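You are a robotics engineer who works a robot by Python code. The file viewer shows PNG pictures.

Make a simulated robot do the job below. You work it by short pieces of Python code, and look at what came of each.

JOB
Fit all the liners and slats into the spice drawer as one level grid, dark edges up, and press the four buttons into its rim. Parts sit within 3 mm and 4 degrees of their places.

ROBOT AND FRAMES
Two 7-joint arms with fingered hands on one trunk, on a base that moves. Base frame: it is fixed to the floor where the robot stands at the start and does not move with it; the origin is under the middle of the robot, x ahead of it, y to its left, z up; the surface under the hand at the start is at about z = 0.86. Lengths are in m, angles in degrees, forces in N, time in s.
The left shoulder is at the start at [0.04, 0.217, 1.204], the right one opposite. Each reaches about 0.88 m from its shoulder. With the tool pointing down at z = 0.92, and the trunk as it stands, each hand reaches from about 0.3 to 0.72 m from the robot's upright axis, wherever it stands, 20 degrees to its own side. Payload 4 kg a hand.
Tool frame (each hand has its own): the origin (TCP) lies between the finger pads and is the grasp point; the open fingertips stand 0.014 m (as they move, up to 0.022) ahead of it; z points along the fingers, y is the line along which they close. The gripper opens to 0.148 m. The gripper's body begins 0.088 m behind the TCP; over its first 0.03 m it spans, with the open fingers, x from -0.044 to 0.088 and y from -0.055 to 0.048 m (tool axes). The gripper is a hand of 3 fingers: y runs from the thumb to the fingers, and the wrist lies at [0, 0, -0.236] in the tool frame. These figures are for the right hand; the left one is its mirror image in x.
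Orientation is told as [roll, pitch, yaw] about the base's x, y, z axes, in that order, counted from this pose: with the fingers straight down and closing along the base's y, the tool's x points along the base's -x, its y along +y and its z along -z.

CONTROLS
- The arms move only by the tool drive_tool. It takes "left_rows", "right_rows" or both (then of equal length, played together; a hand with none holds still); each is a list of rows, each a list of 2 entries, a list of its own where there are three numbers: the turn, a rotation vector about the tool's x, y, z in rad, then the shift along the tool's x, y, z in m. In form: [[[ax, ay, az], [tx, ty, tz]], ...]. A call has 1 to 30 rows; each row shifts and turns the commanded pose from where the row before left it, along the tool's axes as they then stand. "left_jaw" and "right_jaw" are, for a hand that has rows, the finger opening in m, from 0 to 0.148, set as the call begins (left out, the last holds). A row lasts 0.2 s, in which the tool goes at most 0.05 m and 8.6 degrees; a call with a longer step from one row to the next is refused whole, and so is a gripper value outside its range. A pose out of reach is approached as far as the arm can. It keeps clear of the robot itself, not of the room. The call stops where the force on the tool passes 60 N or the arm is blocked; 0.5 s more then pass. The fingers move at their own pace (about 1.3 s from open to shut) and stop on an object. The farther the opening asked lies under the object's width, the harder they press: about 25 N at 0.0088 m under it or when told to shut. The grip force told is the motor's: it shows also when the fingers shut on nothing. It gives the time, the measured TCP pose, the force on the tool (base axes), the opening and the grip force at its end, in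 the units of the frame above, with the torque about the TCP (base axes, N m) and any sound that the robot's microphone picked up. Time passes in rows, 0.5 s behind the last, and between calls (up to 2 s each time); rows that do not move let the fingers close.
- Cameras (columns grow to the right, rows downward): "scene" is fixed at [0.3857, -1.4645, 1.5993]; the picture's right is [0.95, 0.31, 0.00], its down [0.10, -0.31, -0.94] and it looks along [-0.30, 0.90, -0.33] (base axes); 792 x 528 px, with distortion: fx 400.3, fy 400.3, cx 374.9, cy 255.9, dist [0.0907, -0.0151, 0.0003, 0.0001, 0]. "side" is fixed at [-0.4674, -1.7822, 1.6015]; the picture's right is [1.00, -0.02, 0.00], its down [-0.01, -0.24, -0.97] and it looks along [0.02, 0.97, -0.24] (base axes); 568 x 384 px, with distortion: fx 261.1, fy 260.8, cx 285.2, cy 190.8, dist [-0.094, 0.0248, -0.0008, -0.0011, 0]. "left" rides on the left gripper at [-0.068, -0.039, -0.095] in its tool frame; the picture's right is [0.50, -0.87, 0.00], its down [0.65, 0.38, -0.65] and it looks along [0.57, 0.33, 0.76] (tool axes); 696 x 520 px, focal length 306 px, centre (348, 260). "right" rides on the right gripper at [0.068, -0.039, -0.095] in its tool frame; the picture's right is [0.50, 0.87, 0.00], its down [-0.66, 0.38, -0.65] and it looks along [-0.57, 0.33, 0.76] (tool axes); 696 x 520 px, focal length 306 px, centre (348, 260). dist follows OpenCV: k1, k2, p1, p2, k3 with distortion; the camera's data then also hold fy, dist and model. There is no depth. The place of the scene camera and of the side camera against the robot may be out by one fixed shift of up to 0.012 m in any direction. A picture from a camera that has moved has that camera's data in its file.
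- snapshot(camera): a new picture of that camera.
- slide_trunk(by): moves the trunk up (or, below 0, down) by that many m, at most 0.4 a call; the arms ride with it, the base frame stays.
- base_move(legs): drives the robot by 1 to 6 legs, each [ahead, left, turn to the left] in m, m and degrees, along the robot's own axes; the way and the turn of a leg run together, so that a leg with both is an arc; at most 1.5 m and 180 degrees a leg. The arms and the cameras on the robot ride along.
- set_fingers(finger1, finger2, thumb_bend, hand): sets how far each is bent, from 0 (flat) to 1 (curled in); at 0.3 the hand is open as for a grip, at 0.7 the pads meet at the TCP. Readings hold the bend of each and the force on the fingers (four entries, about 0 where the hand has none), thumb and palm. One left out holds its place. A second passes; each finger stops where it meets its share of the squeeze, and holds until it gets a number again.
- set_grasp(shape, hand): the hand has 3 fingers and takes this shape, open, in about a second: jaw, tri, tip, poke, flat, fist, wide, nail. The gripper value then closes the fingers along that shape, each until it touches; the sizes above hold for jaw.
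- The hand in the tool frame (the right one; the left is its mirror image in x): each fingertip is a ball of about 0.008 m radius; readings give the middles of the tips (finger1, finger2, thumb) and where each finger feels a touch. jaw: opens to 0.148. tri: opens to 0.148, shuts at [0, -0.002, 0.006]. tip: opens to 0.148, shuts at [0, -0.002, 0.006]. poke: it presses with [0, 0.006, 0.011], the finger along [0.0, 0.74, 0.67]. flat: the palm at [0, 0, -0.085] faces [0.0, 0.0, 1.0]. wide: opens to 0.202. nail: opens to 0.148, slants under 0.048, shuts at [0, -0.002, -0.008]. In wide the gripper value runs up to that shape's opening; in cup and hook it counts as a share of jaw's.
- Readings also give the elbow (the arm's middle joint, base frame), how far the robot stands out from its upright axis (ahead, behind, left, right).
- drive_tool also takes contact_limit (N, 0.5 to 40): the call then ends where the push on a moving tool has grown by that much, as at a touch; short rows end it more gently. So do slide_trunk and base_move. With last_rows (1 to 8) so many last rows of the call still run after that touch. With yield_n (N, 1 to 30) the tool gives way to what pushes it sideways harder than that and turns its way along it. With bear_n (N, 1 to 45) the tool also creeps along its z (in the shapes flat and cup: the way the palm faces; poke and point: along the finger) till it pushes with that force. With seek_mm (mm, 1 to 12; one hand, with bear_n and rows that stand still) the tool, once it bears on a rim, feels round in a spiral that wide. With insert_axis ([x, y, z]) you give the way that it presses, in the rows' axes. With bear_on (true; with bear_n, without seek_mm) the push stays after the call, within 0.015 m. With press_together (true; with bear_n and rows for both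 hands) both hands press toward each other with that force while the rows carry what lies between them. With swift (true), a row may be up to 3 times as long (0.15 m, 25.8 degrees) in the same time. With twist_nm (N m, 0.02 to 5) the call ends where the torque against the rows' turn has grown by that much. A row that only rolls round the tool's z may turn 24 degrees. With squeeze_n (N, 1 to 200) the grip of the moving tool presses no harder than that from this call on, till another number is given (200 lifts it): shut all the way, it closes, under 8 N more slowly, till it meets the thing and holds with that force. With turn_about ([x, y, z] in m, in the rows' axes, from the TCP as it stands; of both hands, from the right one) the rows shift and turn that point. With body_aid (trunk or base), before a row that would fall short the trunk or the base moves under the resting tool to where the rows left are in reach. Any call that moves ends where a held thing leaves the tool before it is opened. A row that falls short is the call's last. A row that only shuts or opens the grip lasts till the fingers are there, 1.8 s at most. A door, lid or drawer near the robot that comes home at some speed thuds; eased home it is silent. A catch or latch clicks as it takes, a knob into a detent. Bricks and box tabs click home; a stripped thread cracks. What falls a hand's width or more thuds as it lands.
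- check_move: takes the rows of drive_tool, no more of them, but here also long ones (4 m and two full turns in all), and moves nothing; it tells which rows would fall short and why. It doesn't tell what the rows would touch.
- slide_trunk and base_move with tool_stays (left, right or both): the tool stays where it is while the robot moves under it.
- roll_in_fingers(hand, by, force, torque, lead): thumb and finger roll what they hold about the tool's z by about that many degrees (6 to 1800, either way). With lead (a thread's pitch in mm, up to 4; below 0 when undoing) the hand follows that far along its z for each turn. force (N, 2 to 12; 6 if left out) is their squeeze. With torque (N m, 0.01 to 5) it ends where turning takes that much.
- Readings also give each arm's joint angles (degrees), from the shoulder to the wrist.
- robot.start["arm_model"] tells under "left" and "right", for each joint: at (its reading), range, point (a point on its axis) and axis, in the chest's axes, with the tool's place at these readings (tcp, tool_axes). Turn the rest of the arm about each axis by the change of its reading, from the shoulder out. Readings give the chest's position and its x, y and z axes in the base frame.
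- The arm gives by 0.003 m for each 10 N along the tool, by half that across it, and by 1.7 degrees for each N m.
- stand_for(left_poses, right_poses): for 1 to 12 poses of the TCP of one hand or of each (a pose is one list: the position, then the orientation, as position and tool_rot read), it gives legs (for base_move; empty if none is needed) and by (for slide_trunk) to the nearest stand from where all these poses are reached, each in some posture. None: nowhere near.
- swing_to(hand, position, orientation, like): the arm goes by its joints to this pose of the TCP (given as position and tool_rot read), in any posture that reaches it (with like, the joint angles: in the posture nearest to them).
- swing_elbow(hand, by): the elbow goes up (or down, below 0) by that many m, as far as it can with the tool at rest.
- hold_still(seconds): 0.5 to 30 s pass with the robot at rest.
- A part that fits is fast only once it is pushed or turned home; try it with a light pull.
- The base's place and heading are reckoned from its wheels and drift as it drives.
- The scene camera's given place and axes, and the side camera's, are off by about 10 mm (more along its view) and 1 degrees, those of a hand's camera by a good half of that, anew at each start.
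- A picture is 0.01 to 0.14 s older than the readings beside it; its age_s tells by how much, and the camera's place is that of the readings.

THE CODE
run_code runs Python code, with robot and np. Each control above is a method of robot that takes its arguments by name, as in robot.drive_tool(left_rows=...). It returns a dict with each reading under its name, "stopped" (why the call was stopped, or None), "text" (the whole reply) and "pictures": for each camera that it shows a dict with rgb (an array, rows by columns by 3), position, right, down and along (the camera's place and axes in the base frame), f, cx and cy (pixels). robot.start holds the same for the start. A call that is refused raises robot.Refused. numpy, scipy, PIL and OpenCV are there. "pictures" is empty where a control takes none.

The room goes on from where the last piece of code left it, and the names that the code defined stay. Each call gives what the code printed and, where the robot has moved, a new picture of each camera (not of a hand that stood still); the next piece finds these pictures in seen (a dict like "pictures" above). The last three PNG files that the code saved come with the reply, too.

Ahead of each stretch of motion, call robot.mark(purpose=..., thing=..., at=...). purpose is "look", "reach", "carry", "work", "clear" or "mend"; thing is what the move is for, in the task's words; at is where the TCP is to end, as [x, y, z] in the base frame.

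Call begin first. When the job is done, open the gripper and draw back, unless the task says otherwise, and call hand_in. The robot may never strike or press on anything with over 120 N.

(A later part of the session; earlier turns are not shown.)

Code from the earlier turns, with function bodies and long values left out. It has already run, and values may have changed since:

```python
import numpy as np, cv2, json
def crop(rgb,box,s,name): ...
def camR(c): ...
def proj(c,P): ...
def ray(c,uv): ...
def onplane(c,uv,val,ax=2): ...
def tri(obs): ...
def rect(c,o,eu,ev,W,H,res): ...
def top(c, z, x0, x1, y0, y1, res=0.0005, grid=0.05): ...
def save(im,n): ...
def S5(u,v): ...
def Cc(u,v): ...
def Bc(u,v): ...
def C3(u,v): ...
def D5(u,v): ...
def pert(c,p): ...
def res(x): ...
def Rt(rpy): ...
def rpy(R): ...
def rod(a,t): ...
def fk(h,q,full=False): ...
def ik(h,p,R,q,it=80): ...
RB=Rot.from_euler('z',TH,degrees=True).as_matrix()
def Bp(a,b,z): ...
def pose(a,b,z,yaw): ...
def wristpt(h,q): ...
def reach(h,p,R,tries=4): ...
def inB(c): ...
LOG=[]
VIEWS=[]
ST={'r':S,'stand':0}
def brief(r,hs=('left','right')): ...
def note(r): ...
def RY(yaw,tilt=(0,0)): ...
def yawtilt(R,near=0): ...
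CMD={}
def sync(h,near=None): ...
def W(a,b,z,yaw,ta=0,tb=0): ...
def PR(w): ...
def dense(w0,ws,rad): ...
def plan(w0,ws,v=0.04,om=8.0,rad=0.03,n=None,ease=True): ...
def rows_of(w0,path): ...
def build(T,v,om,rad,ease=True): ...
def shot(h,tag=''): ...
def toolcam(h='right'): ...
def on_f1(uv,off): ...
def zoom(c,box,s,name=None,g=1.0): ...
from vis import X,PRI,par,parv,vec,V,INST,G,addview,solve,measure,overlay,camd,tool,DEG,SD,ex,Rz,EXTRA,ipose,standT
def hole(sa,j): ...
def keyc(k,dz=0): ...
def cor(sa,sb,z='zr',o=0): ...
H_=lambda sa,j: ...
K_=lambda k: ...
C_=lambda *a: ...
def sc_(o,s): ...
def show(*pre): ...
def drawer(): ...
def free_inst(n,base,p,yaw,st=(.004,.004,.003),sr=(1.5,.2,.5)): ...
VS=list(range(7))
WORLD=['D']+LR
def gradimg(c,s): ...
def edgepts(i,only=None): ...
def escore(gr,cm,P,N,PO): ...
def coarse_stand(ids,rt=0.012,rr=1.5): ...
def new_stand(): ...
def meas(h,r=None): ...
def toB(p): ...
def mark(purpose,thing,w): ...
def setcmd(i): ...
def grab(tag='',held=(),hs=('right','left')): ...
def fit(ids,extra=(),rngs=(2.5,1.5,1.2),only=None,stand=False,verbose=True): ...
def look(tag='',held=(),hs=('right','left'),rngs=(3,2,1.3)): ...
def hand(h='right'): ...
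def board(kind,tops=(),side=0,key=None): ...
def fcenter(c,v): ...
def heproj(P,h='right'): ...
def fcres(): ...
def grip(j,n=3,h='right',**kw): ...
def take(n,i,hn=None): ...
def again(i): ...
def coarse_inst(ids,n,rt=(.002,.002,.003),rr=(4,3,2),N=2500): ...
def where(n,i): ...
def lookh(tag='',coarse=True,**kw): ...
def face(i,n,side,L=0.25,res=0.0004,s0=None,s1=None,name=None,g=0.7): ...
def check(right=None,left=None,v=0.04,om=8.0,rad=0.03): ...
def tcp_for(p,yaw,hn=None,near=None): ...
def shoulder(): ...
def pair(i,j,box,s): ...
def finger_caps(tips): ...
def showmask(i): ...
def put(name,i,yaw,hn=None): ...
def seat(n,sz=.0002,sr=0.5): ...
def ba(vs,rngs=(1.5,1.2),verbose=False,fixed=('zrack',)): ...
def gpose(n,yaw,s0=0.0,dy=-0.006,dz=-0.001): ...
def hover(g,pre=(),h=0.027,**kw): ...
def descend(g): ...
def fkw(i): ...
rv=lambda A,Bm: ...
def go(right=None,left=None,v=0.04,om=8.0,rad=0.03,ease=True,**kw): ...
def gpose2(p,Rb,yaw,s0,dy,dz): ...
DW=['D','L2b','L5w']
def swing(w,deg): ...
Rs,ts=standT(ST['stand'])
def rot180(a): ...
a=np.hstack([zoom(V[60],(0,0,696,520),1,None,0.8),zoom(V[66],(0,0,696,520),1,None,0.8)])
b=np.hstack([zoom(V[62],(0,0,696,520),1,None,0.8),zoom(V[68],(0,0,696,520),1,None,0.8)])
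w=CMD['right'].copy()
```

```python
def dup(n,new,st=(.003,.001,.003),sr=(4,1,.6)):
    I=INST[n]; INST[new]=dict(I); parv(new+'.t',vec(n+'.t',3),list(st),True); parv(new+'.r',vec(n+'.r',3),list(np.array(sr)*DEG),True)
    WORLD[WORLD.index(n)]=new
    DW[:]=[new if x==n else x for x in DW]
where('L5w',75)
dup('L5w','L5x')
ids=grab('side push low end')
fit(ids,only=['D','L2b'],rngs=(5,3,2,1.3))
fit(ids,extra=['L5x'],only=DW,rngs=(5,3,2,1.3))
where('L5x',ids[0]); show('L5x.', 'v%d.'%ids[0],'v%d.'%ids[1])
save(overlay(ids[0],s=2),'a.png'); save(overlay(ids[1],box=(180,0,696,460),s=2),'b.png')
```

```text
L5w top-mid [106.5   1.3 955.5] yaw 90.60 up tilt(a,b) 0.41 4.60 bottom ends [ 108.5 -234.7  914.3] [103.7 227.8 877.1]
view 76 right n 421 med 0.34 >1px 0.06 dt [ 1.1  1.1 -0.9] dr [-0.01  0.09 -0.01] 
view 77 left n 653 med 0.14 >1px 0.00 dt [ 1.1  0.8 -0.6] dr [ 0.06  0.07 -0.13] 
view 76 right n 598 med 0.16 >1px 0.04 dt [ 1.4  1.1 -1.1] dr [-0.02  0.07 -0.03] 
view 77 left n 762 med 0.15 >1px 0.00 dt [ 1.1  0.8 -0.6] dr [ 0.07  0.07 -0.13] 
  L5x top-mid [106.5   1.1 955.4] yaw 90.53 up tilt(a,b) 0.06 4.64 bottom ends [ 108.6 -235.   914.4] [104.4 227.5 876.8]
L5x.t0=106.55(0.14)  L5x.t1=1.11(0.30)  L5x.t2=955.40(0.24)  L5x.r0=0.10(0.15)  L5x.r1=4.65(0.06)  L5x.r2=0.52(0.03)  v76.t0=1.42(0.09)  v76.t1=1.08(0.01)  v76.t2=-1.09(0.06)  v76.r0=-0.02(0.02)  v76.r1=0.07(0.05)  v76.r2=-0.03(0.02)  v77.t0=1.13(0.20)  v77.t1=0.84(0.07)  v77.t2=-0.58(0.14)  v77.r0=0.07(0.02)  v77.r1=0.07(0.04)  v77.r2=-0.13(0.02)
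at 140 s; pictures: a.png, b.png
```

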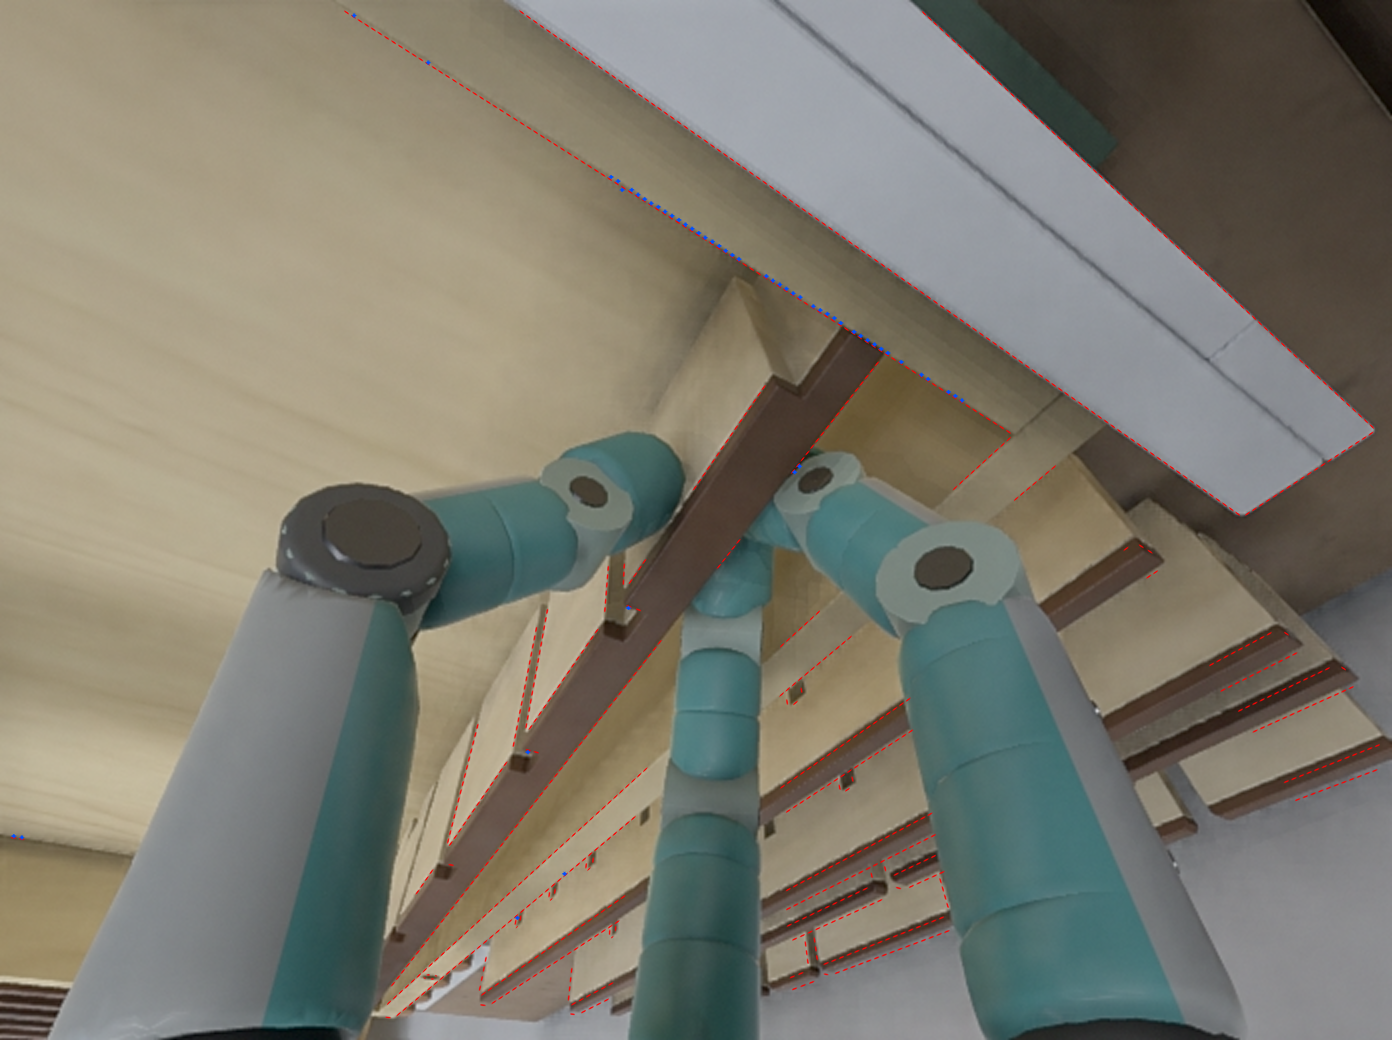

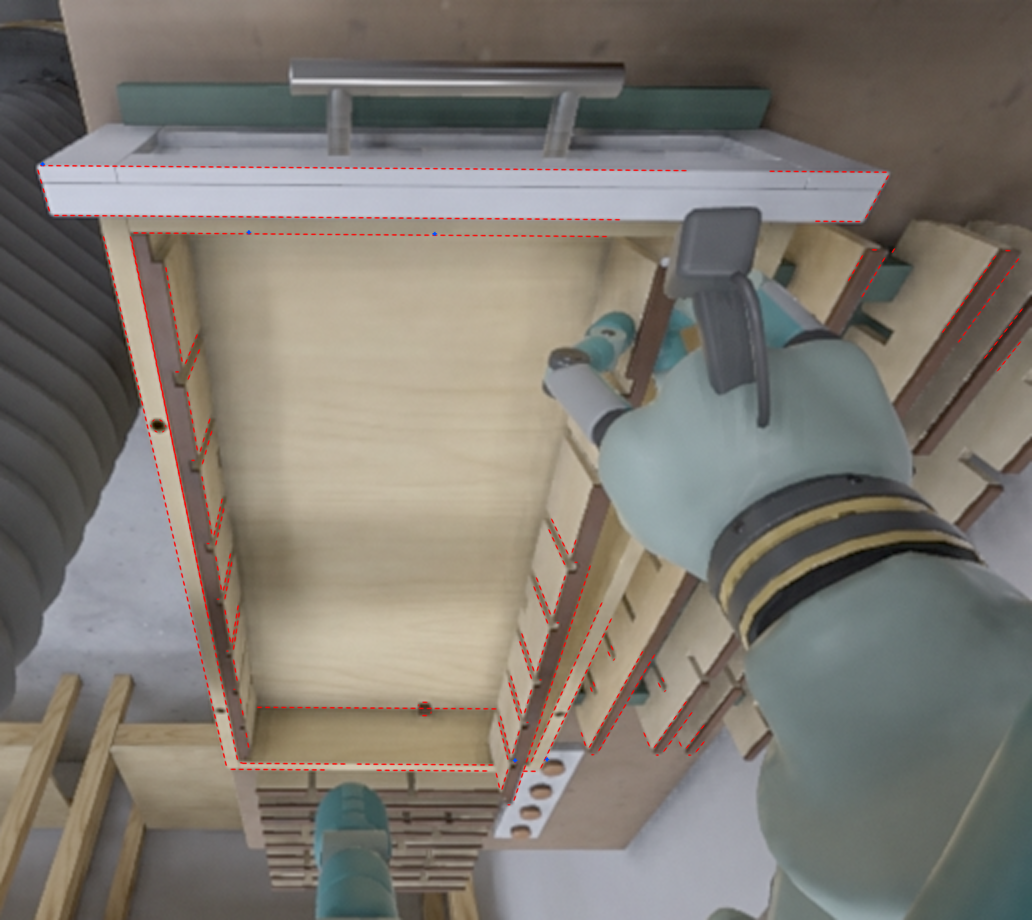

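```python
CMD['right']=W(.0883,.1922,.931,271.8)
mark('mend','far long liner',W(.1105,-.213,.997,270.5))
r=go(right=[W(.1105,.193,.927,270.6),W(.1105,.193,.968,270.6)],v=0.012,rad=0.004,right_jaw=0.031); hand()
sync('right'); print(CMD['right'])
r=go(right=[W(.1105,.10,.985,270.5),W(.1105,-.213,.997,270.5)],v=0.04,rad=0.02,right_jaw=0.0); hand()
ids=grab('over high end, shut')
fit(ids,only=DW,rngs=(4,2,1.3)); setcmd(ids[0]); VS.extend(ids)
save(overlay(ids[0],s=2),'a.png')
```

```text
t=142.6 right cmd [0.1105 0.193  0.968 ] [270.6   0.    0. ] err [-0.9 -2.   3.9  0.5  0.2  0. ] F [-0.3 -0.9  0.3] T [-0.   -0.01  0.02] w 0.0325 g 0.1 q [  90   48  -90   95 -126  110 -122]
  tips [[20.8, 12.5, 5.8], [-20.2, 11.8, 6.1], [-0.2, -22.6, 5.7]] ff [0.1, 0.0, 0.0, 0.0, 0.1, 0.0] w 0.0325 g 0.1 []
[  0.1096   0.191    0.9719 271.1136   0.2411   0.0117]
t=145.9 right cmd [ 0.1105 -0.213   0.997 ] [270.5   0.    0. ] err [-2.9  1.5 -0.4 -0.1 -0.2  0. ] F [ 0.3 -0.5  0.1] T [-0.03  0.02 -0.03] w 0.0 g 24.7 q [  91  110  -84  119 -127  118 -164]
  tips [[5.7, 3.9, 5.3], [-3.7, 4.4, 6.3], [-0.1, -4.3, 6.4]] ff [0.0, 0.0, 0.0, 0.1, 0.0, 0.0] w 0.0 g 24.7 []
view 78 right n 535 med 0.26 >1px 0.02 dt [ 0.5 -0.2 -1. ] dr [ 0.08 -0.08 -0.12] 
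view 79 left n 988 med 0.13 >1px 0.00 dt [ 1.6  1.2 -0.6] dr [-0.04 -0.13 -0.08] 
  right at [ 0.1084 -0.212   0.9966] [270.33  -0.12  -0.11] moved est by [-2.1  1.  -0.4] [-0.17 -0.12 -0.11]
at 146 s; pictures: scene, right, side, a.png
```

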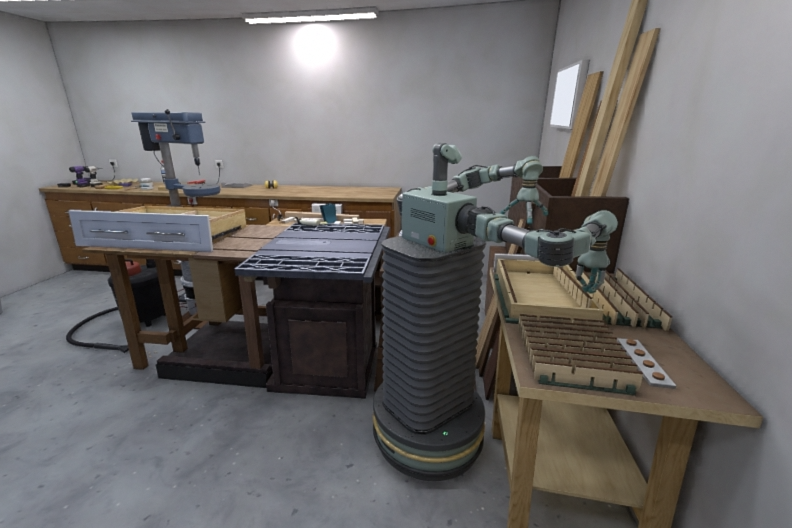

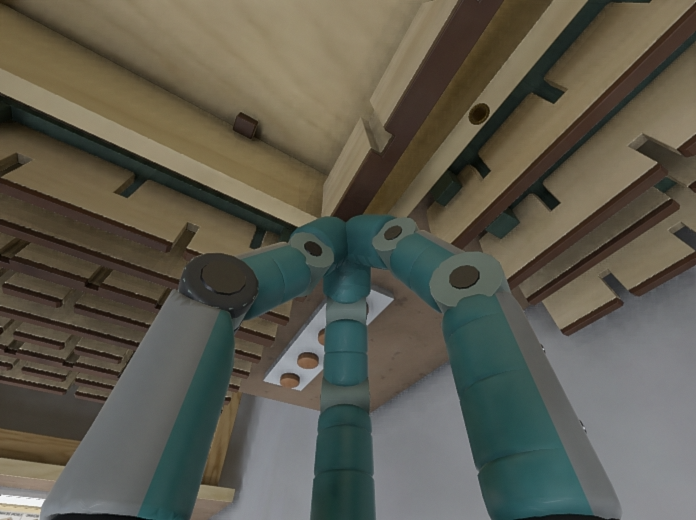

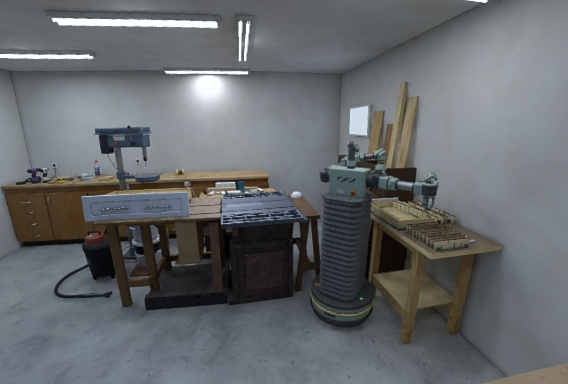

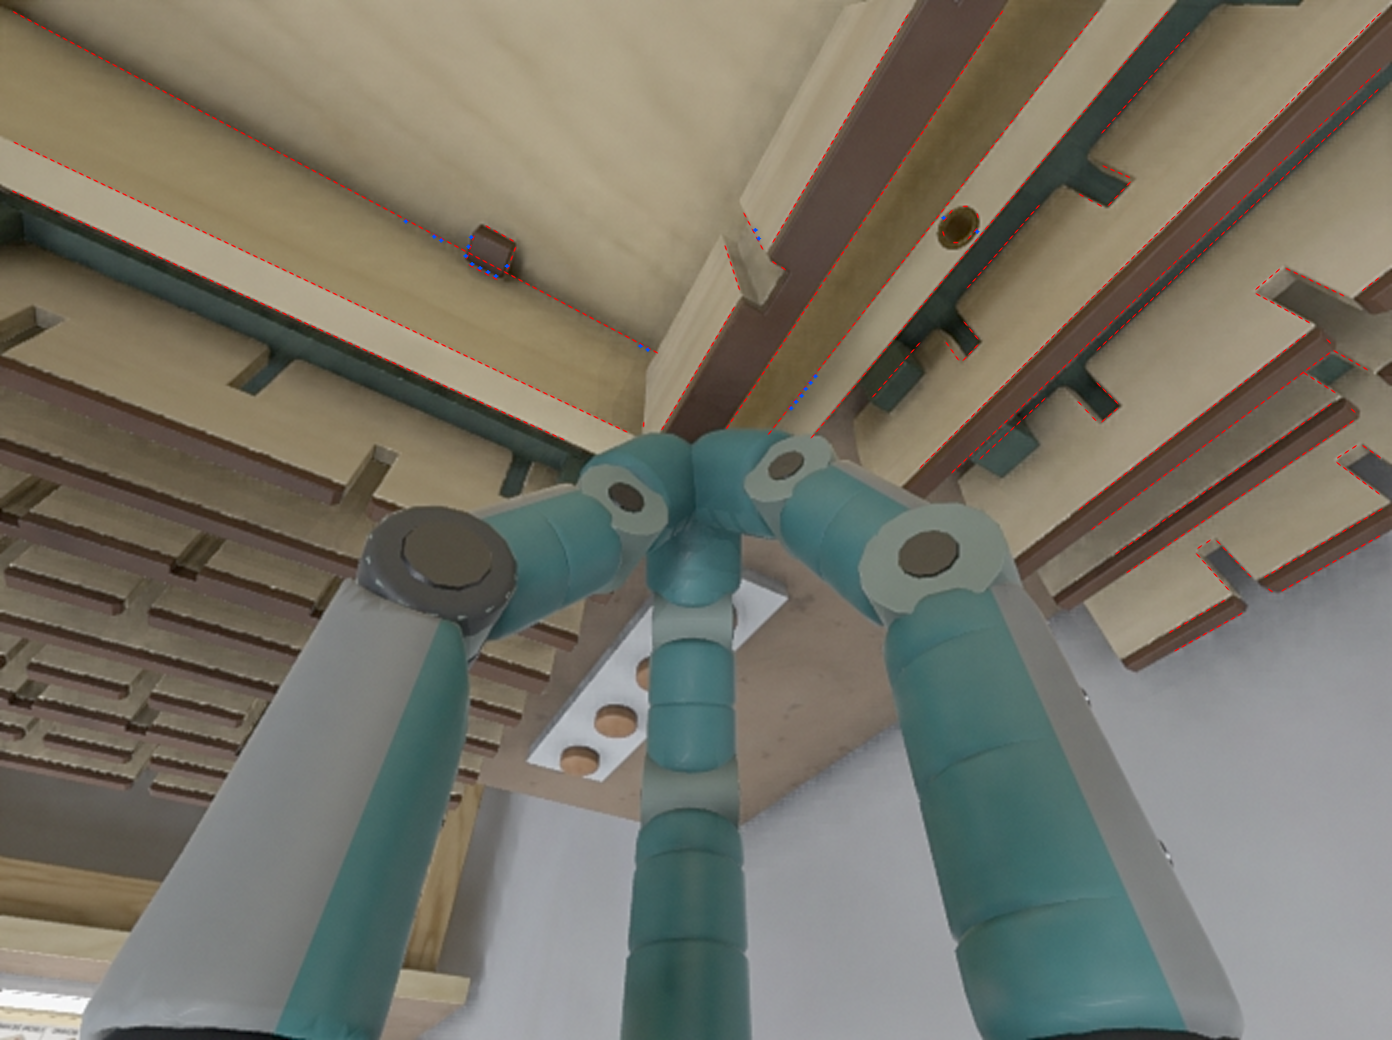

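```python
w=W(.1086,-.2125,.968,270.4)
mark('mend','far long liner',w)
r=go(right=[W(.1086,-.212,.989,270.4),w],v=0.003,rad=0.003,still=2); hand()
zc=CMD['right'].copy(); p,R=meas('right'); print(p)
```

```text
t=148.8 right cmd [ 0.1086 -0.2125  0.968 ] [270.4   0.    0. ] err [ 0.6  1.7 15.8 -0.1 -0.4 -0.8] F [ 0.3 -3.8 42.6] T [-0.3   0.07  0.01] w 0.0 g 25.0 q [  90  109  -88  118 -126  113 -162]
  tips [[5.5, 3.9, 4.7], [-5.5, 5.0, 4.2], [0.0, -4.0, 4.8]] ff [0.0, 58.4, 0.0, 0.1, 0.0, 0.1] w 0.0 g 25.0 [('right_touch', [None, [-0.003, 0.0007, 0.0091], None])]
[ 0.1092 -0.2108  0.9838]
at 149 s; pictures: scene, right, side
```

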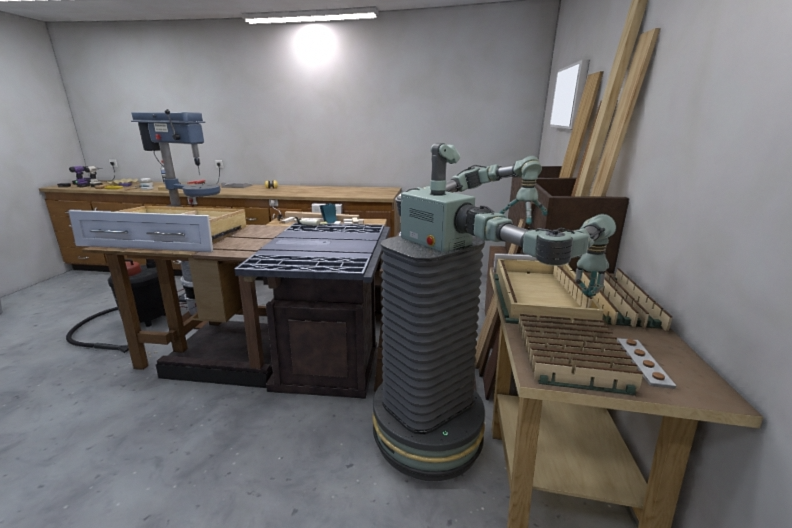

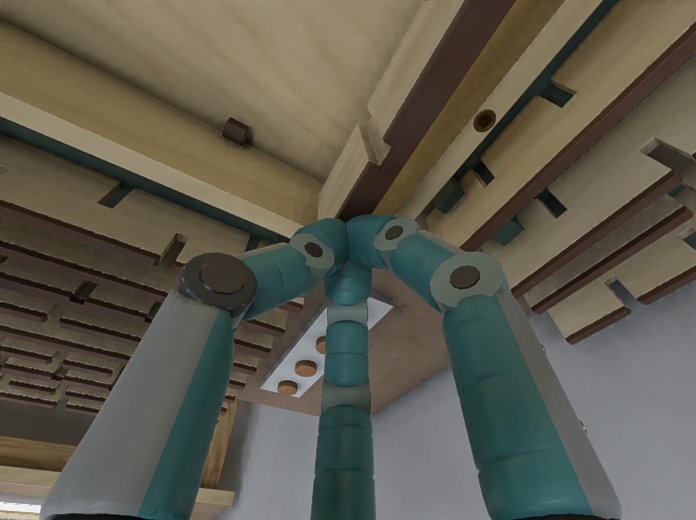

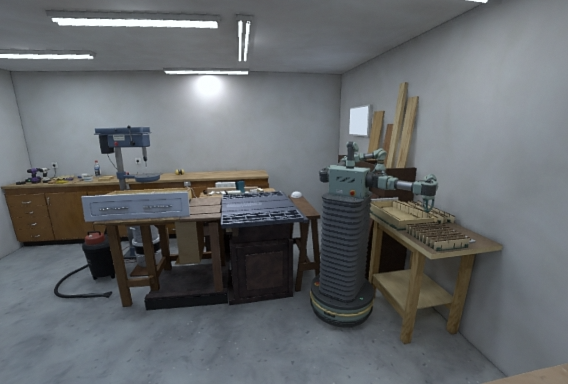

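```python
CMD['right']=W(.1086,-.2125,.968,270.4)
w=W(.1086,-.2125,.9635,270.4)
r=go(right=[w],v=0.0015,still=3); hand(); print(meas('right')[0])
```

```text
t=150.5 right cmd [ 0.1086 -0.2125  0.9635] [270.4   0.    0. ] err [ 0.3  1.7 19.9 -0.2 -0.4 -0.9] F [-1.5 -7.5 53.5] T [-0.39  0.08 -0.02] w 0.0 g 25.0 q [  90  109  -88  118 -126  112 -161]
  tips [[6.3, 5.3, 3.9], [-3.4, 5.0, 5.4], [0.0, -2.1, 4.9]] ff [0.0, 64.7, 0.0, 0.0, 60.0, 0.1] w 0.0 g 25.0 [('right_touch', [None, [-0.0035, 0.0002, 0.009], [-0.0015, -0.0019, 0.0082]])]
[ 0.1089 -0.2108  0.9834]
at 151 s; pictures: scene, side
```

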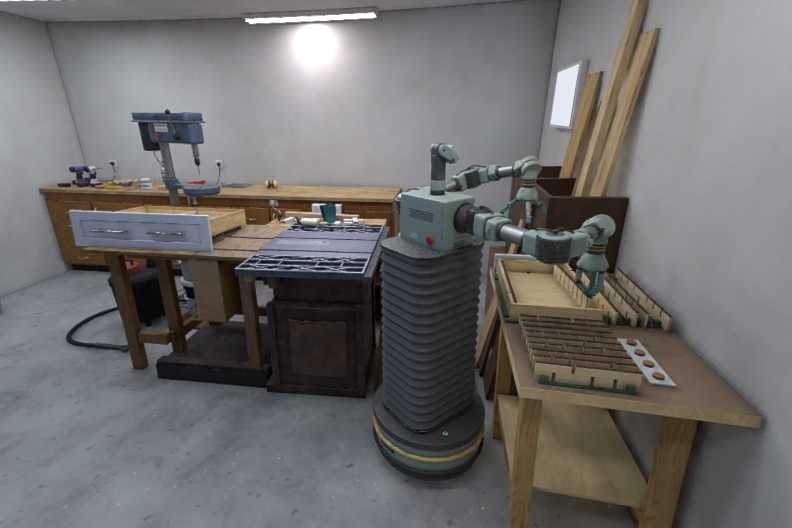

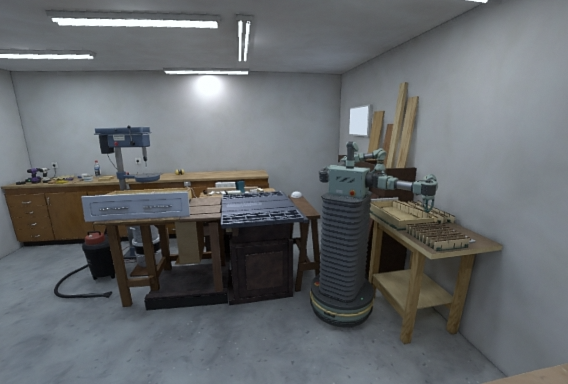

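```python
ids0=grab('press 54 a')
r=note(robot.hold_still(seconds=6)); print(r['time_s'],r['right_mean force'],r['right_force'],meas('right')[0]); hand()
ids1=grab('press 54 b')
for ids,nm in ((ids0,'L5y'),(ids1,'L5z')):
    dup(DW[-1],nm)
    for i in ids: V[i]['inst']=[n for n in V[i]['inst'] if not n.startswith('L5')]+[nm] if 'inst' in V[i] else None
print(V[ids0[0]].keys())
```

```text
156.5 [-0.13, -7.35, 53.92] [0.2, -8.6, 53.9] [ 0.1089 -0.2108  0.9834]
  tips [[6.3, 5.3, 3.9], [-3.4, 5.0, 5.4], [0.0, -2.1, 4.9]] ff [0.0, 64.4, 0.0, 0.1, 60.1, 0.0] w 0.0 g 24.8 [('right_touch', [None, [-0.003, 0.001, 0.0086], [-0.0019, -0.0005, 0.0088]])]
dict_keys(['position', 'right', 'down', 'along', 'f', 'cx', 'cy', 'age_s', 'rgb', 'hand', 'stand', 'tag', 'idx', 'odo', 'tcp', 'rot', 'tips', 'q', 'cmd', 'Tc', 'Tr', 'T0', 'insts', 'link', 'obs', 'pts', 'img', 'inst'])
at 157 s; pictures: scene, side
```

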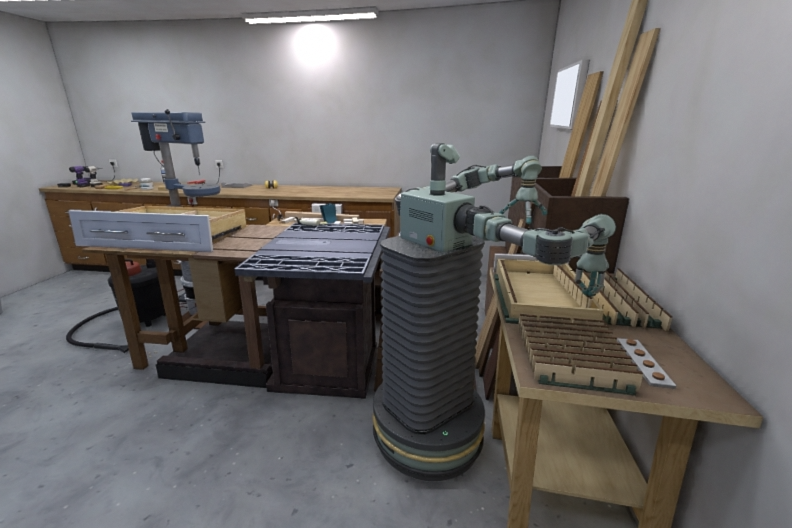

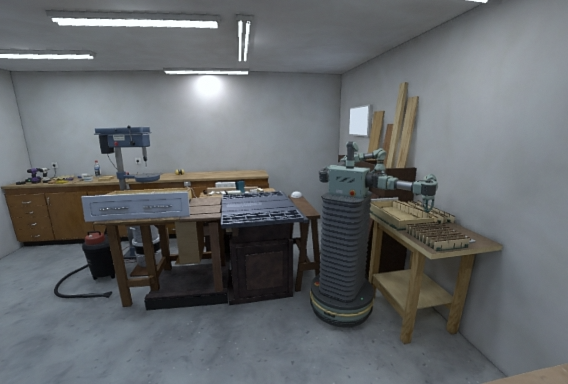

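```python
for ids,nm in ((ids0,'L5y'),(ids1,'L5z')):
    for i in ids:
        V[i].pop('inst',None); V[i]['insts']=[n for n in V[i]['insts'] if not n.startswith('L5')]+[nm]
    fit(ids,only=['D','L2b'],rngs=(6,3,2,1.3),verbose=False); fit(ids,extra=[nm],only=['D','L2b',nm],rngs=(3,2,1.3)); where(nm,ids[0])
CMD['right']=W(.1086,-.2125,.9635,270.4)
w=W(.1226,-.2115,.967,270.4)
mark('mend','far long liner',w)
r=go(right=[W(.1096,-.2115,.967,270.4),w],v=0.003,rad=0.002,still=2); hand(); print(meas('right')[0]); CMD['right']=w.copy()
```

```text
view 80 right n 524 med 0.17 >1px 0.02 dt [ 0.4  0.8 -0.8] dr [ 0.03 -0.03 -0.07] 
view 81 left n 993 med 0.13 >1px 0.00 dt [0.7 1.5 0.9] dr [ 0.11 -0.04 -0.11] 
  L5y top-mid [106.6   1.3 955.3] yaw 90.56 up tilt(a,b) 0.23 4.44 bottom ends [ 108.6 -234.6  913.5] [104.1 228.  877.5]
view 82 right n 526 med 0.18 >1px 0.02 dt [ 0.4  0.7 -0.8] dr [ 0.03 -0.03 -0.06] 
view 83 left n 981 med 0.14 >1px 0.00 dt [0.7 1.5 0.9] dr [ 0.09 -0.03 -0.11] 
  L5z top-mid [106.6   1.3 955.4] yaw 90.56 up tilt(a,b) 0.20 4.42 bottom ends [ 108.7 -234.6  913.5] [104.1 228.  877.7]
t=159.1 right cmd [ 0.1226 -0.2115  0.967 ] [270.4   0.    0. ] err [-7.7  2.4 16.6 -0.3 -0.4  0.6] F [-15.4  -5.7  47.1] T [-0.3   0.48 -0.05] w 0.0 g 5.2 q [  89  108  -87  115 -126  113 -163]
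  tips [[6.9, 3.6, 6.3], [-4.7, 3.0, 4.8], [0.0, -6.0, 5.6]] ff [0.1, 0.0, 0.1, 0.1, 61.5, 0.0] w 0.0 g 5.2 [('right_touch', [None, None, [-0.004, -0.0056, 0.0118]])]
[ 0.1149 -0.2091  0.9836]
at 159 s; pictures: scene, right, side
```

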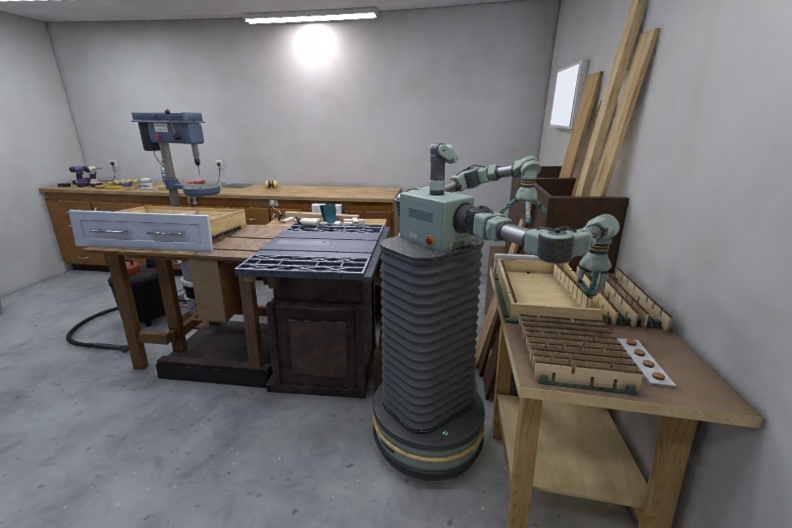

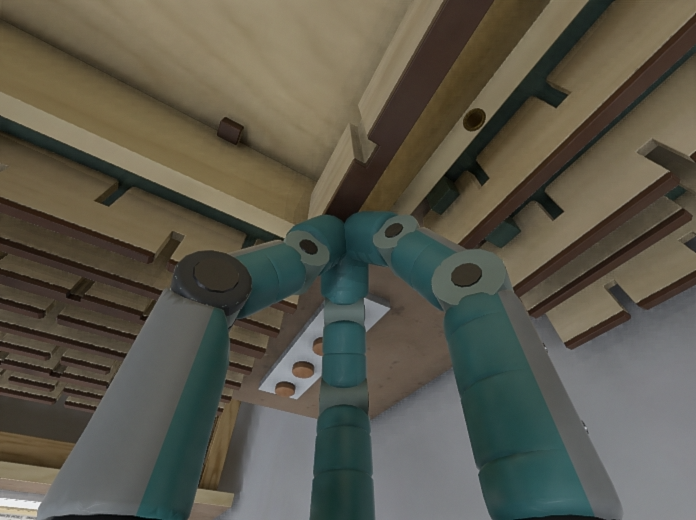

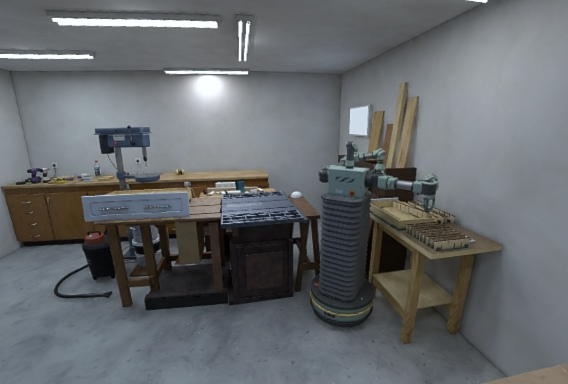

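```python
def refit(ids,nm,rngs=(3,2,1.3),base=('D','L2b'),first=(6,3,2,1.3)):
    if nm not in INST: dup(DW[-1],nm)
    for i in ids: V[i]['insts']=[n for n in V[i]['insts'] if not n.startswith('L5')]+[nm]; V[i]['obs']={}
    fit(ids,only=list(base),rngs=first,verbose=False); fit(ids,extra=[nm],only=list(base)+[nm],rngs=rngs); where(nm,ids[0])
refit([78,79],'L5u')
ids=grab('rock +a'); refit(ids,'L5v')
print(ids)
a=zoom(V[78],(250,0,520,270),3,None,0.8); b=zoom(V[82],(250,0,520,270),3,None,0.8); c=zoom(V[ids[0]],(250,0,520,270),3,None,0.8)
save(np.hstack([a,b,c]),'a.png')
save(np.hstack([zoom(V[i],(440,90,580,300),4,None,0.8) for i in (79,83,ids[1])]),'b.png')
```

```text
view 78 right n 534 med 0.20 >1px 0.02 dt [ 0.6 -0.1 -1.1] dr [ 0.04 -0.05 -0.11] 
view 79 left n 996 med 0.12 >1px 0.01 dt [ 1.8  1.2 -0.4] dr [-0.02 -0.09 -0.08] 
  L5u top-mid [106.8   1.3 955.1] yaw 90.56 up tilt(a,b) 0.55 4.48 bottom ends [ 108.4 -234.7  913.4] [103.9 227.9 877.2]
view 84 right n 511 med 0.22 >1px 0.02 dt [-0.1  0.8  1.1] dr [ 0.03  0.   -0.07] 
view 85 left n 977 med 0.12 >1px 0.00 dt [1.4 0.6 0.6] dr [ 0.1  -0.07 -0.05] 
  L5v top-mid [106.7   1.1 955.2] yaw 90.55 up tilt(a,b) 0.05 4.43 bottom ends [ 108.8 -234.8  913.4] [104.4 227.8 877.5]
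[84, 85]
at 159 s; pictures: b.png
```

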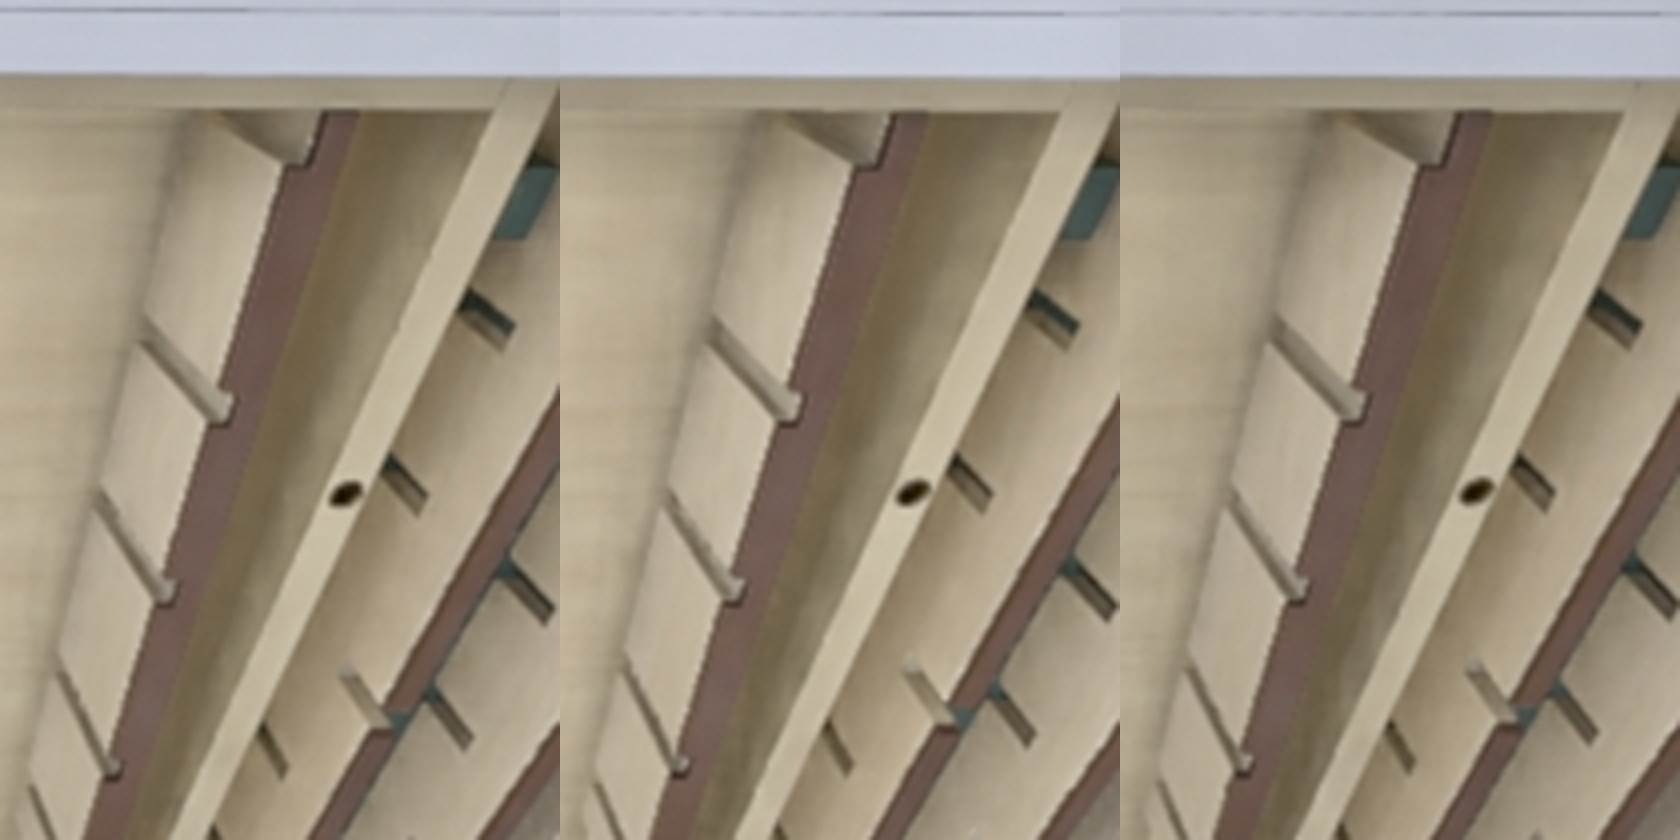

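```python
w=W(.1082,-.2115,.9655,270.4)
r=go(right=[w],v=0.005,still=1); hand(); print(meas('right')[0]); CMD['right']=w.copy()
for r in LOG[-7:]: print(r['time_s'],r['right_joint angles'],r['chest position'],r['right_position'])
```

```text
t=160.4 right cmd [ 0.1082 -0.2115  0.9655] [270.4   0.    0. ] err [ 3.5  2.7 17.7 -0.1 -0.3 -1.1] F [ 3.4 -2.7 49. ] T [-0.22  0.01  0.  ] w 0.0 g 5.2 q [  90  109  -87  118 -126  113 -162]
  tips [[6.6, 6.3, 6.7], [-5.2, 6.6, 4.4], [0.2, -3.6, 4.5]] ff [0.0, 37.2, 0.1, 0.0, 39.1, 0.1] w 0.0 g 5.2 [('right_touch', [None, [-0.0035, 0.0013, 0.0108], [-0.0032, -0.0033, 0.0119]])]
[ 0.1117 -0.2088  0.9832]
142.6 [89.9, 48.1, -89.5, 95.3, -125.7, 109.6, -122.1] [0.0683, 0.1829, 1.2082] [0.603, 0.4335, 0.9723]
145.9 [90.7, 109.6, -84.4, 118.6, -127.1, 117.6, -163.8] [0.0687, 0.1806, 1.2046] [0.65, 0.0337, 0.9972]
148.8 [90.4, 109.4, -87.5, 118.0, -126.5, 112.8, -161.6] [0.063, 0.1813, 1.2043] [0.6515, 0.0346, 0.9844]
150.5 [90.2, 109.3, -87.6, 117.8, -126.5, 112.4, -161.3] [0.0623, 0.1811, 1.2048] [0.6512, 0.0346, 0.984]
156.5 [90.2, 109.3, -87.6, 117.8, -126.5, 112.5, -161.3] [0.0623, 0.1811, 1.2048] [0.6512, 0.0346, 0.984]
159.1 [89.3, 107.6, -87.2, 114.8, -125.6, 113.1, -162.9] [0.0582, 0.1803, 1.2045] [0.657, 0.037, 0.9842]
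160.4 [90.2, 109.2, -87.0, 117.8, -126.5, 112.9, -161.7] [0.0628, 0.1823, 1.2015] [0.6538, 0.0369, 0.9838]
at 160 s; pictures: scene, left, side
```

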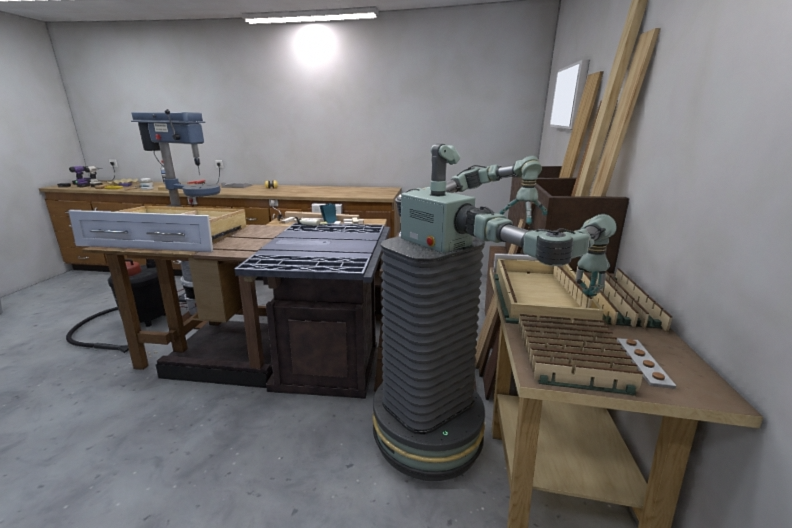

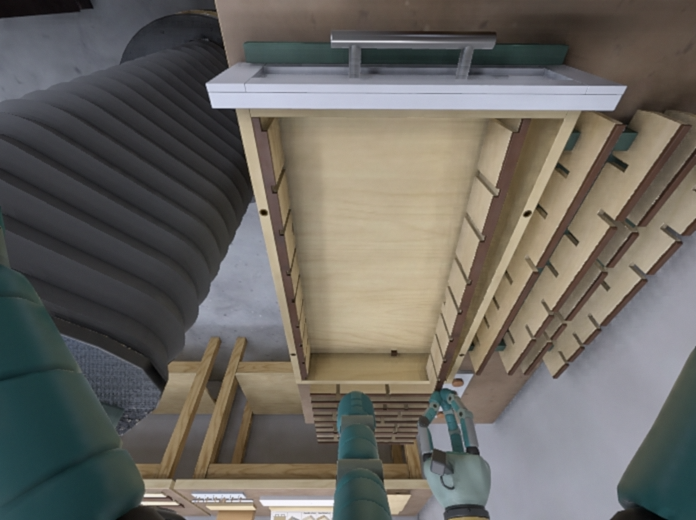

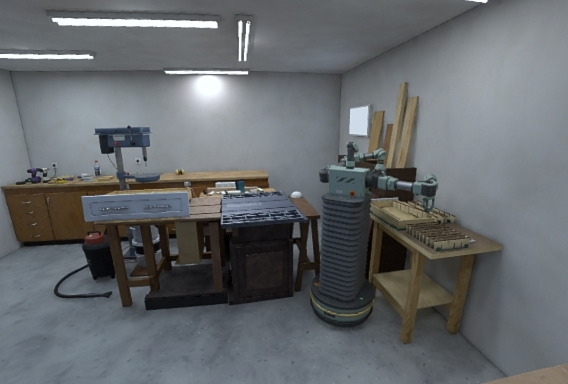

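```python
w1=W(.1075,-.2125,.9885,270.4)
mark('mend','far long liner',W(.1070,-.2135,.984,270.4))
r=go(right=[w1],v=0.008,right_jaw=0.0,still=2); hand(); print(meas('right')[0]); 
ids=grab('recentre'); fit(ids,only=DW,rngs=(4,2,1.3)); setcmd(ids[0])
```

```text
t=162.4 right cmd [ 0.1075 -0.2125  0.9885] [270.4   0.    0. ] err [-0.9  0.7 -0.3  0.  -0.2  0. ] F [-0.8  1.  -0.2] T [-0.04 -0.05 -0.03] w 0.0 g 14.5 q [  89  110  -84  119 -126  115 -162]
  tips [[5.5, 3.2, 5.6], [-5.0, 4.8, 5.7], [0.2, -5.0, 6.0]] ff [0.1, 0.0, 0.0, 0.0, 0.0, 0.0] w 0.0 g 14.5 []
[ 0.1066 -0.2118  0.9882]
view 86 right n 529 med 0.21 >1px 0.02 dt [ 0.1  1.2 -0.7] dr [ 0.06 -0.1  -0.13] 
view 87 left n 990 med 0.12 >1px 0.00 dt [ 2.7  0.9 -0.2] dr [ 0.04 -0.09 -0.09] 
  right at [ 0.1081 -0.2123  0.9879] [270.37  -0.12  -0.15] moved est by [ 0.6  0.2 -0.6] [-0.03 -0.12 -0.15]
at 162 s; pictures: scene, right, side
```

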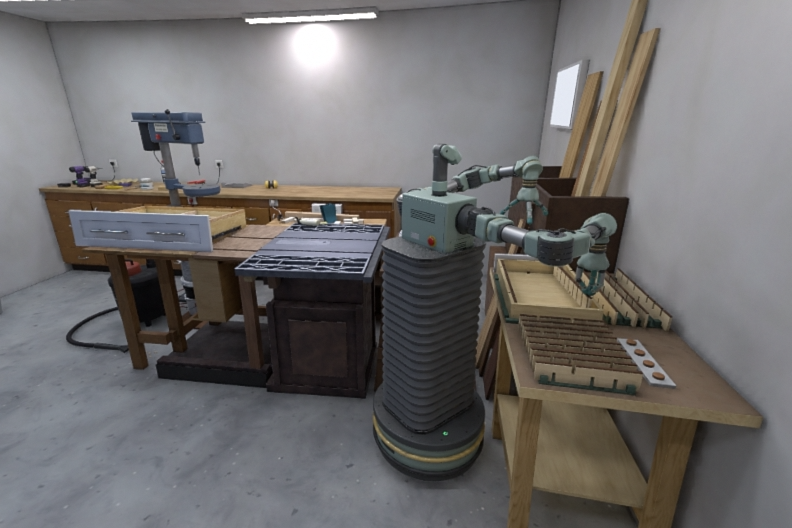

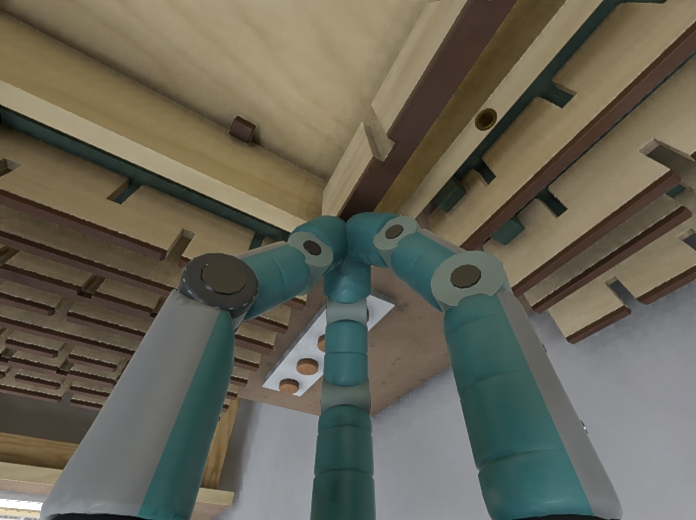

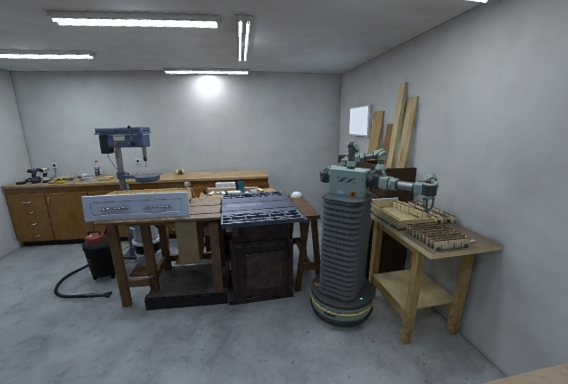

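```python
w0=CMD['right'].copy(); path=[]
for dz in (0.004,0.009,0.014,0.019,0.0384,0.0384,0.0384):
    w=w0.copy(); w[2]-=dz; w[0]-=0.0008*min(dz/0.019,1); w[1]-=0.04*dz; path.append(w)
mark('mend','far long liner',path[-1])
r=note(robot.drive_tool(right_rows=rows_of(w0,path))); print(r['time_s'],r['stopped'],(np.array(r['right_force'])@RB).round(1),meas('right')[0]); hand()
print([l for l in r['text'].split('\n') if not l.startswith(('left_','right_'))])
sync('right')
```

```text
164.6 stopped in row 7 (right hand): the force on the tool passed its limit at 65 N (the readings are from after the stop); the commanded pose is now the measured one [-1.6  2.1  5. ] [ 0.1098 -0.2118  0.9852]
  tips [[6.6, 3.0, 6.2], [-4.9, 3.3, 6.5], [-0.3, -6.9, 6.9]] ff [0.0, 0.0, 0.0, 0.0, 0.0, 0.1] w 0.0 g 5.7 []
['time_s: 164.6', "right joints allow a turn about the tool's z of: [360.0, -10.0]", 'trunk travel left (down, up): [-0.373, 0.132]', 'robot x, y, heading: [0.0623, 0.1789, 53.9]', 'stands out: [0.578, 0.276, 0.277, 0.644]', 'chest position: [0.0677, 0.1807, 1.1955]', 'chest axes: [[0.5875, 0.8092, -0.0029], [-0.8092, 0.5876, 0.002], [0.0033, 0.0012, 1.0]]', 'stops so far: 1, the hardest at 65 N', 'stopped in row 7 (right hand): the force on the tool passed its limit at 65 N (the readings are from after the stop); the commanded pose is now the measured one']
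at 165 s; hardest force stop 65 N; pictures: scene, right, side
```

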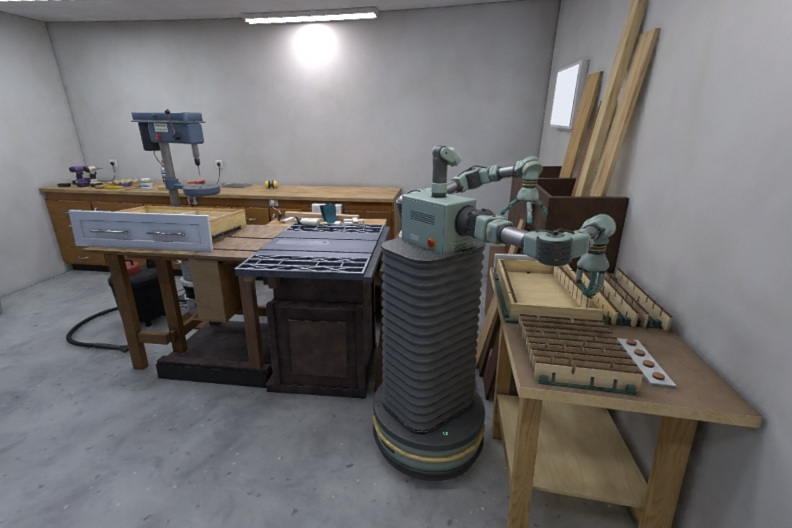

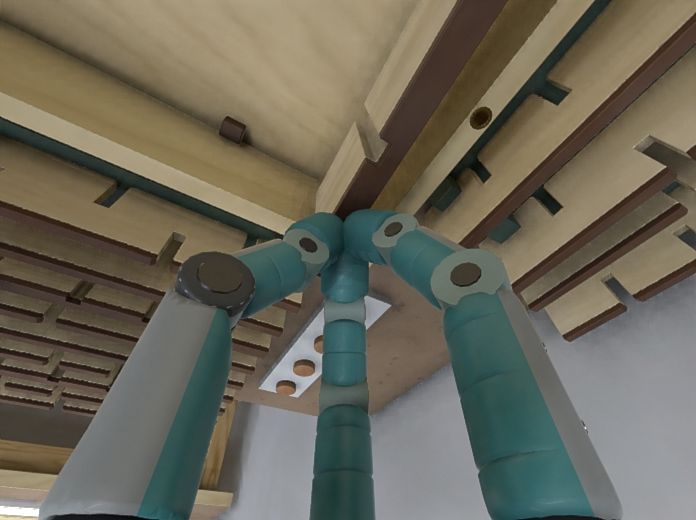

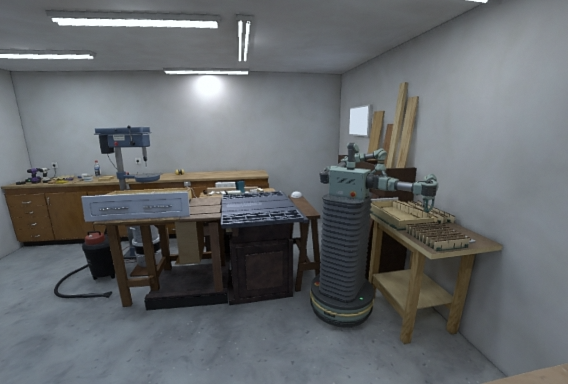

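```python
ids=grab('after shove'); refit(ids,'L5t'); setcmd(ids[0])
seen_l=set()
for r in LOG:
    for l in r['text'].split('\n'):
        if not l.startswith(('time_s','left_','right_','trunk travel','robot x','stands out','chest ')) and 'joints allow' not in l: print(r['time_s'],l[:160])
print(set(k for r in LOG for k in r))
zoom(V[60],(255,215,375,305),10,'a.png',0.8); zoom(V[66],(270,260,390,380),10,'b.png',0.8); zoom(V[76],(390,130,480,220),12,'c.png',0.8)
```

```text
view 88 right n 512 med 0.19 >1px 0.02 dt [-0.3  1.3 -0.2] dr [ 0.03 -0.04 -0.04] 
view 89 left n 985 med 0.11 >1px 0.00 dt [ 2.6  1.  -0.1] dr [ 0.01 -0.1  -0.08] 
  L5t top-mid [106.5   1.4 955.5] yaw 90.55 up tilt(a,b) 0.09 4.40 bottom ends [ 108.7 -234.5  913.5] [104.2 228.1 877.9]
  right at [ 0.1108 -0.2116  0.9844] [270.2    0.03  -1.23] moved est by [ 1.1  0.2 -0.7] [-0.11 -0.01 -0.04]
45.0 stopped in row 16 (right hand): the force on the tool changed by as much as was asked; the commanded pose now lies on the row's line, as far along as the tool g
72.7 stopped in row 10 (right hand): the force on the tool changed by as much as was asked; the commanded pose now lies on the row's line, as far along as the tool g
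75.2 stopped in row 10 (right hand): the force on the tool changed by as much as was asked; the commanded pose now lies on the row's line, as far along as the tool g
119.8 stopped in row 14 (right hand): the force on the tool changed by as much as was asked; the commanded pose now lies on the row's line, as far along as the tool g
164.6 stops so far: 1, the hardest at 65 N
164.6 stopped in row 7 (right hand): the force on the tool passed its limit at 65 N (the readings are from after the stop); the commanded pose is now the measured one
{'robot x, y, heading', 'chest position', 'left_bend', 'chest axes', "left joints allow a turn about the tool's z of", 'time_s', 'right_touch', 'stopped', 'right_joint angles', 'right_finger forces', 'left_grip_width', 'right_bend', 'left_force', 'left_gripper_force', 'right_grip_width', 'right_mean force', 'text', 'right_shape', 'right_tool_rot', 'left_joint angles', 'stands out', 'stopped in row 16 (right hand)', 'right_torque', 'stopped in row 14 (right hand)', 'stopped in row 10 (right hand)', 'left_tool_rot', 'trunk travel left (down, up)', 'left_finger forces', 'right_elbow', "right joints allow a turn about the tool's z of", 'right_position', 'left_torque', 'right_force', 'stopped in row 7 (right hand)', 'stops so far', 'left_elbow', 'right_gripper_force', 'left_shape', 'right_fingertips', 'left_fingertips', 'left_position', 'left_mean force'}
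at 165 s; pictures: a.png, b.png, c.png
```

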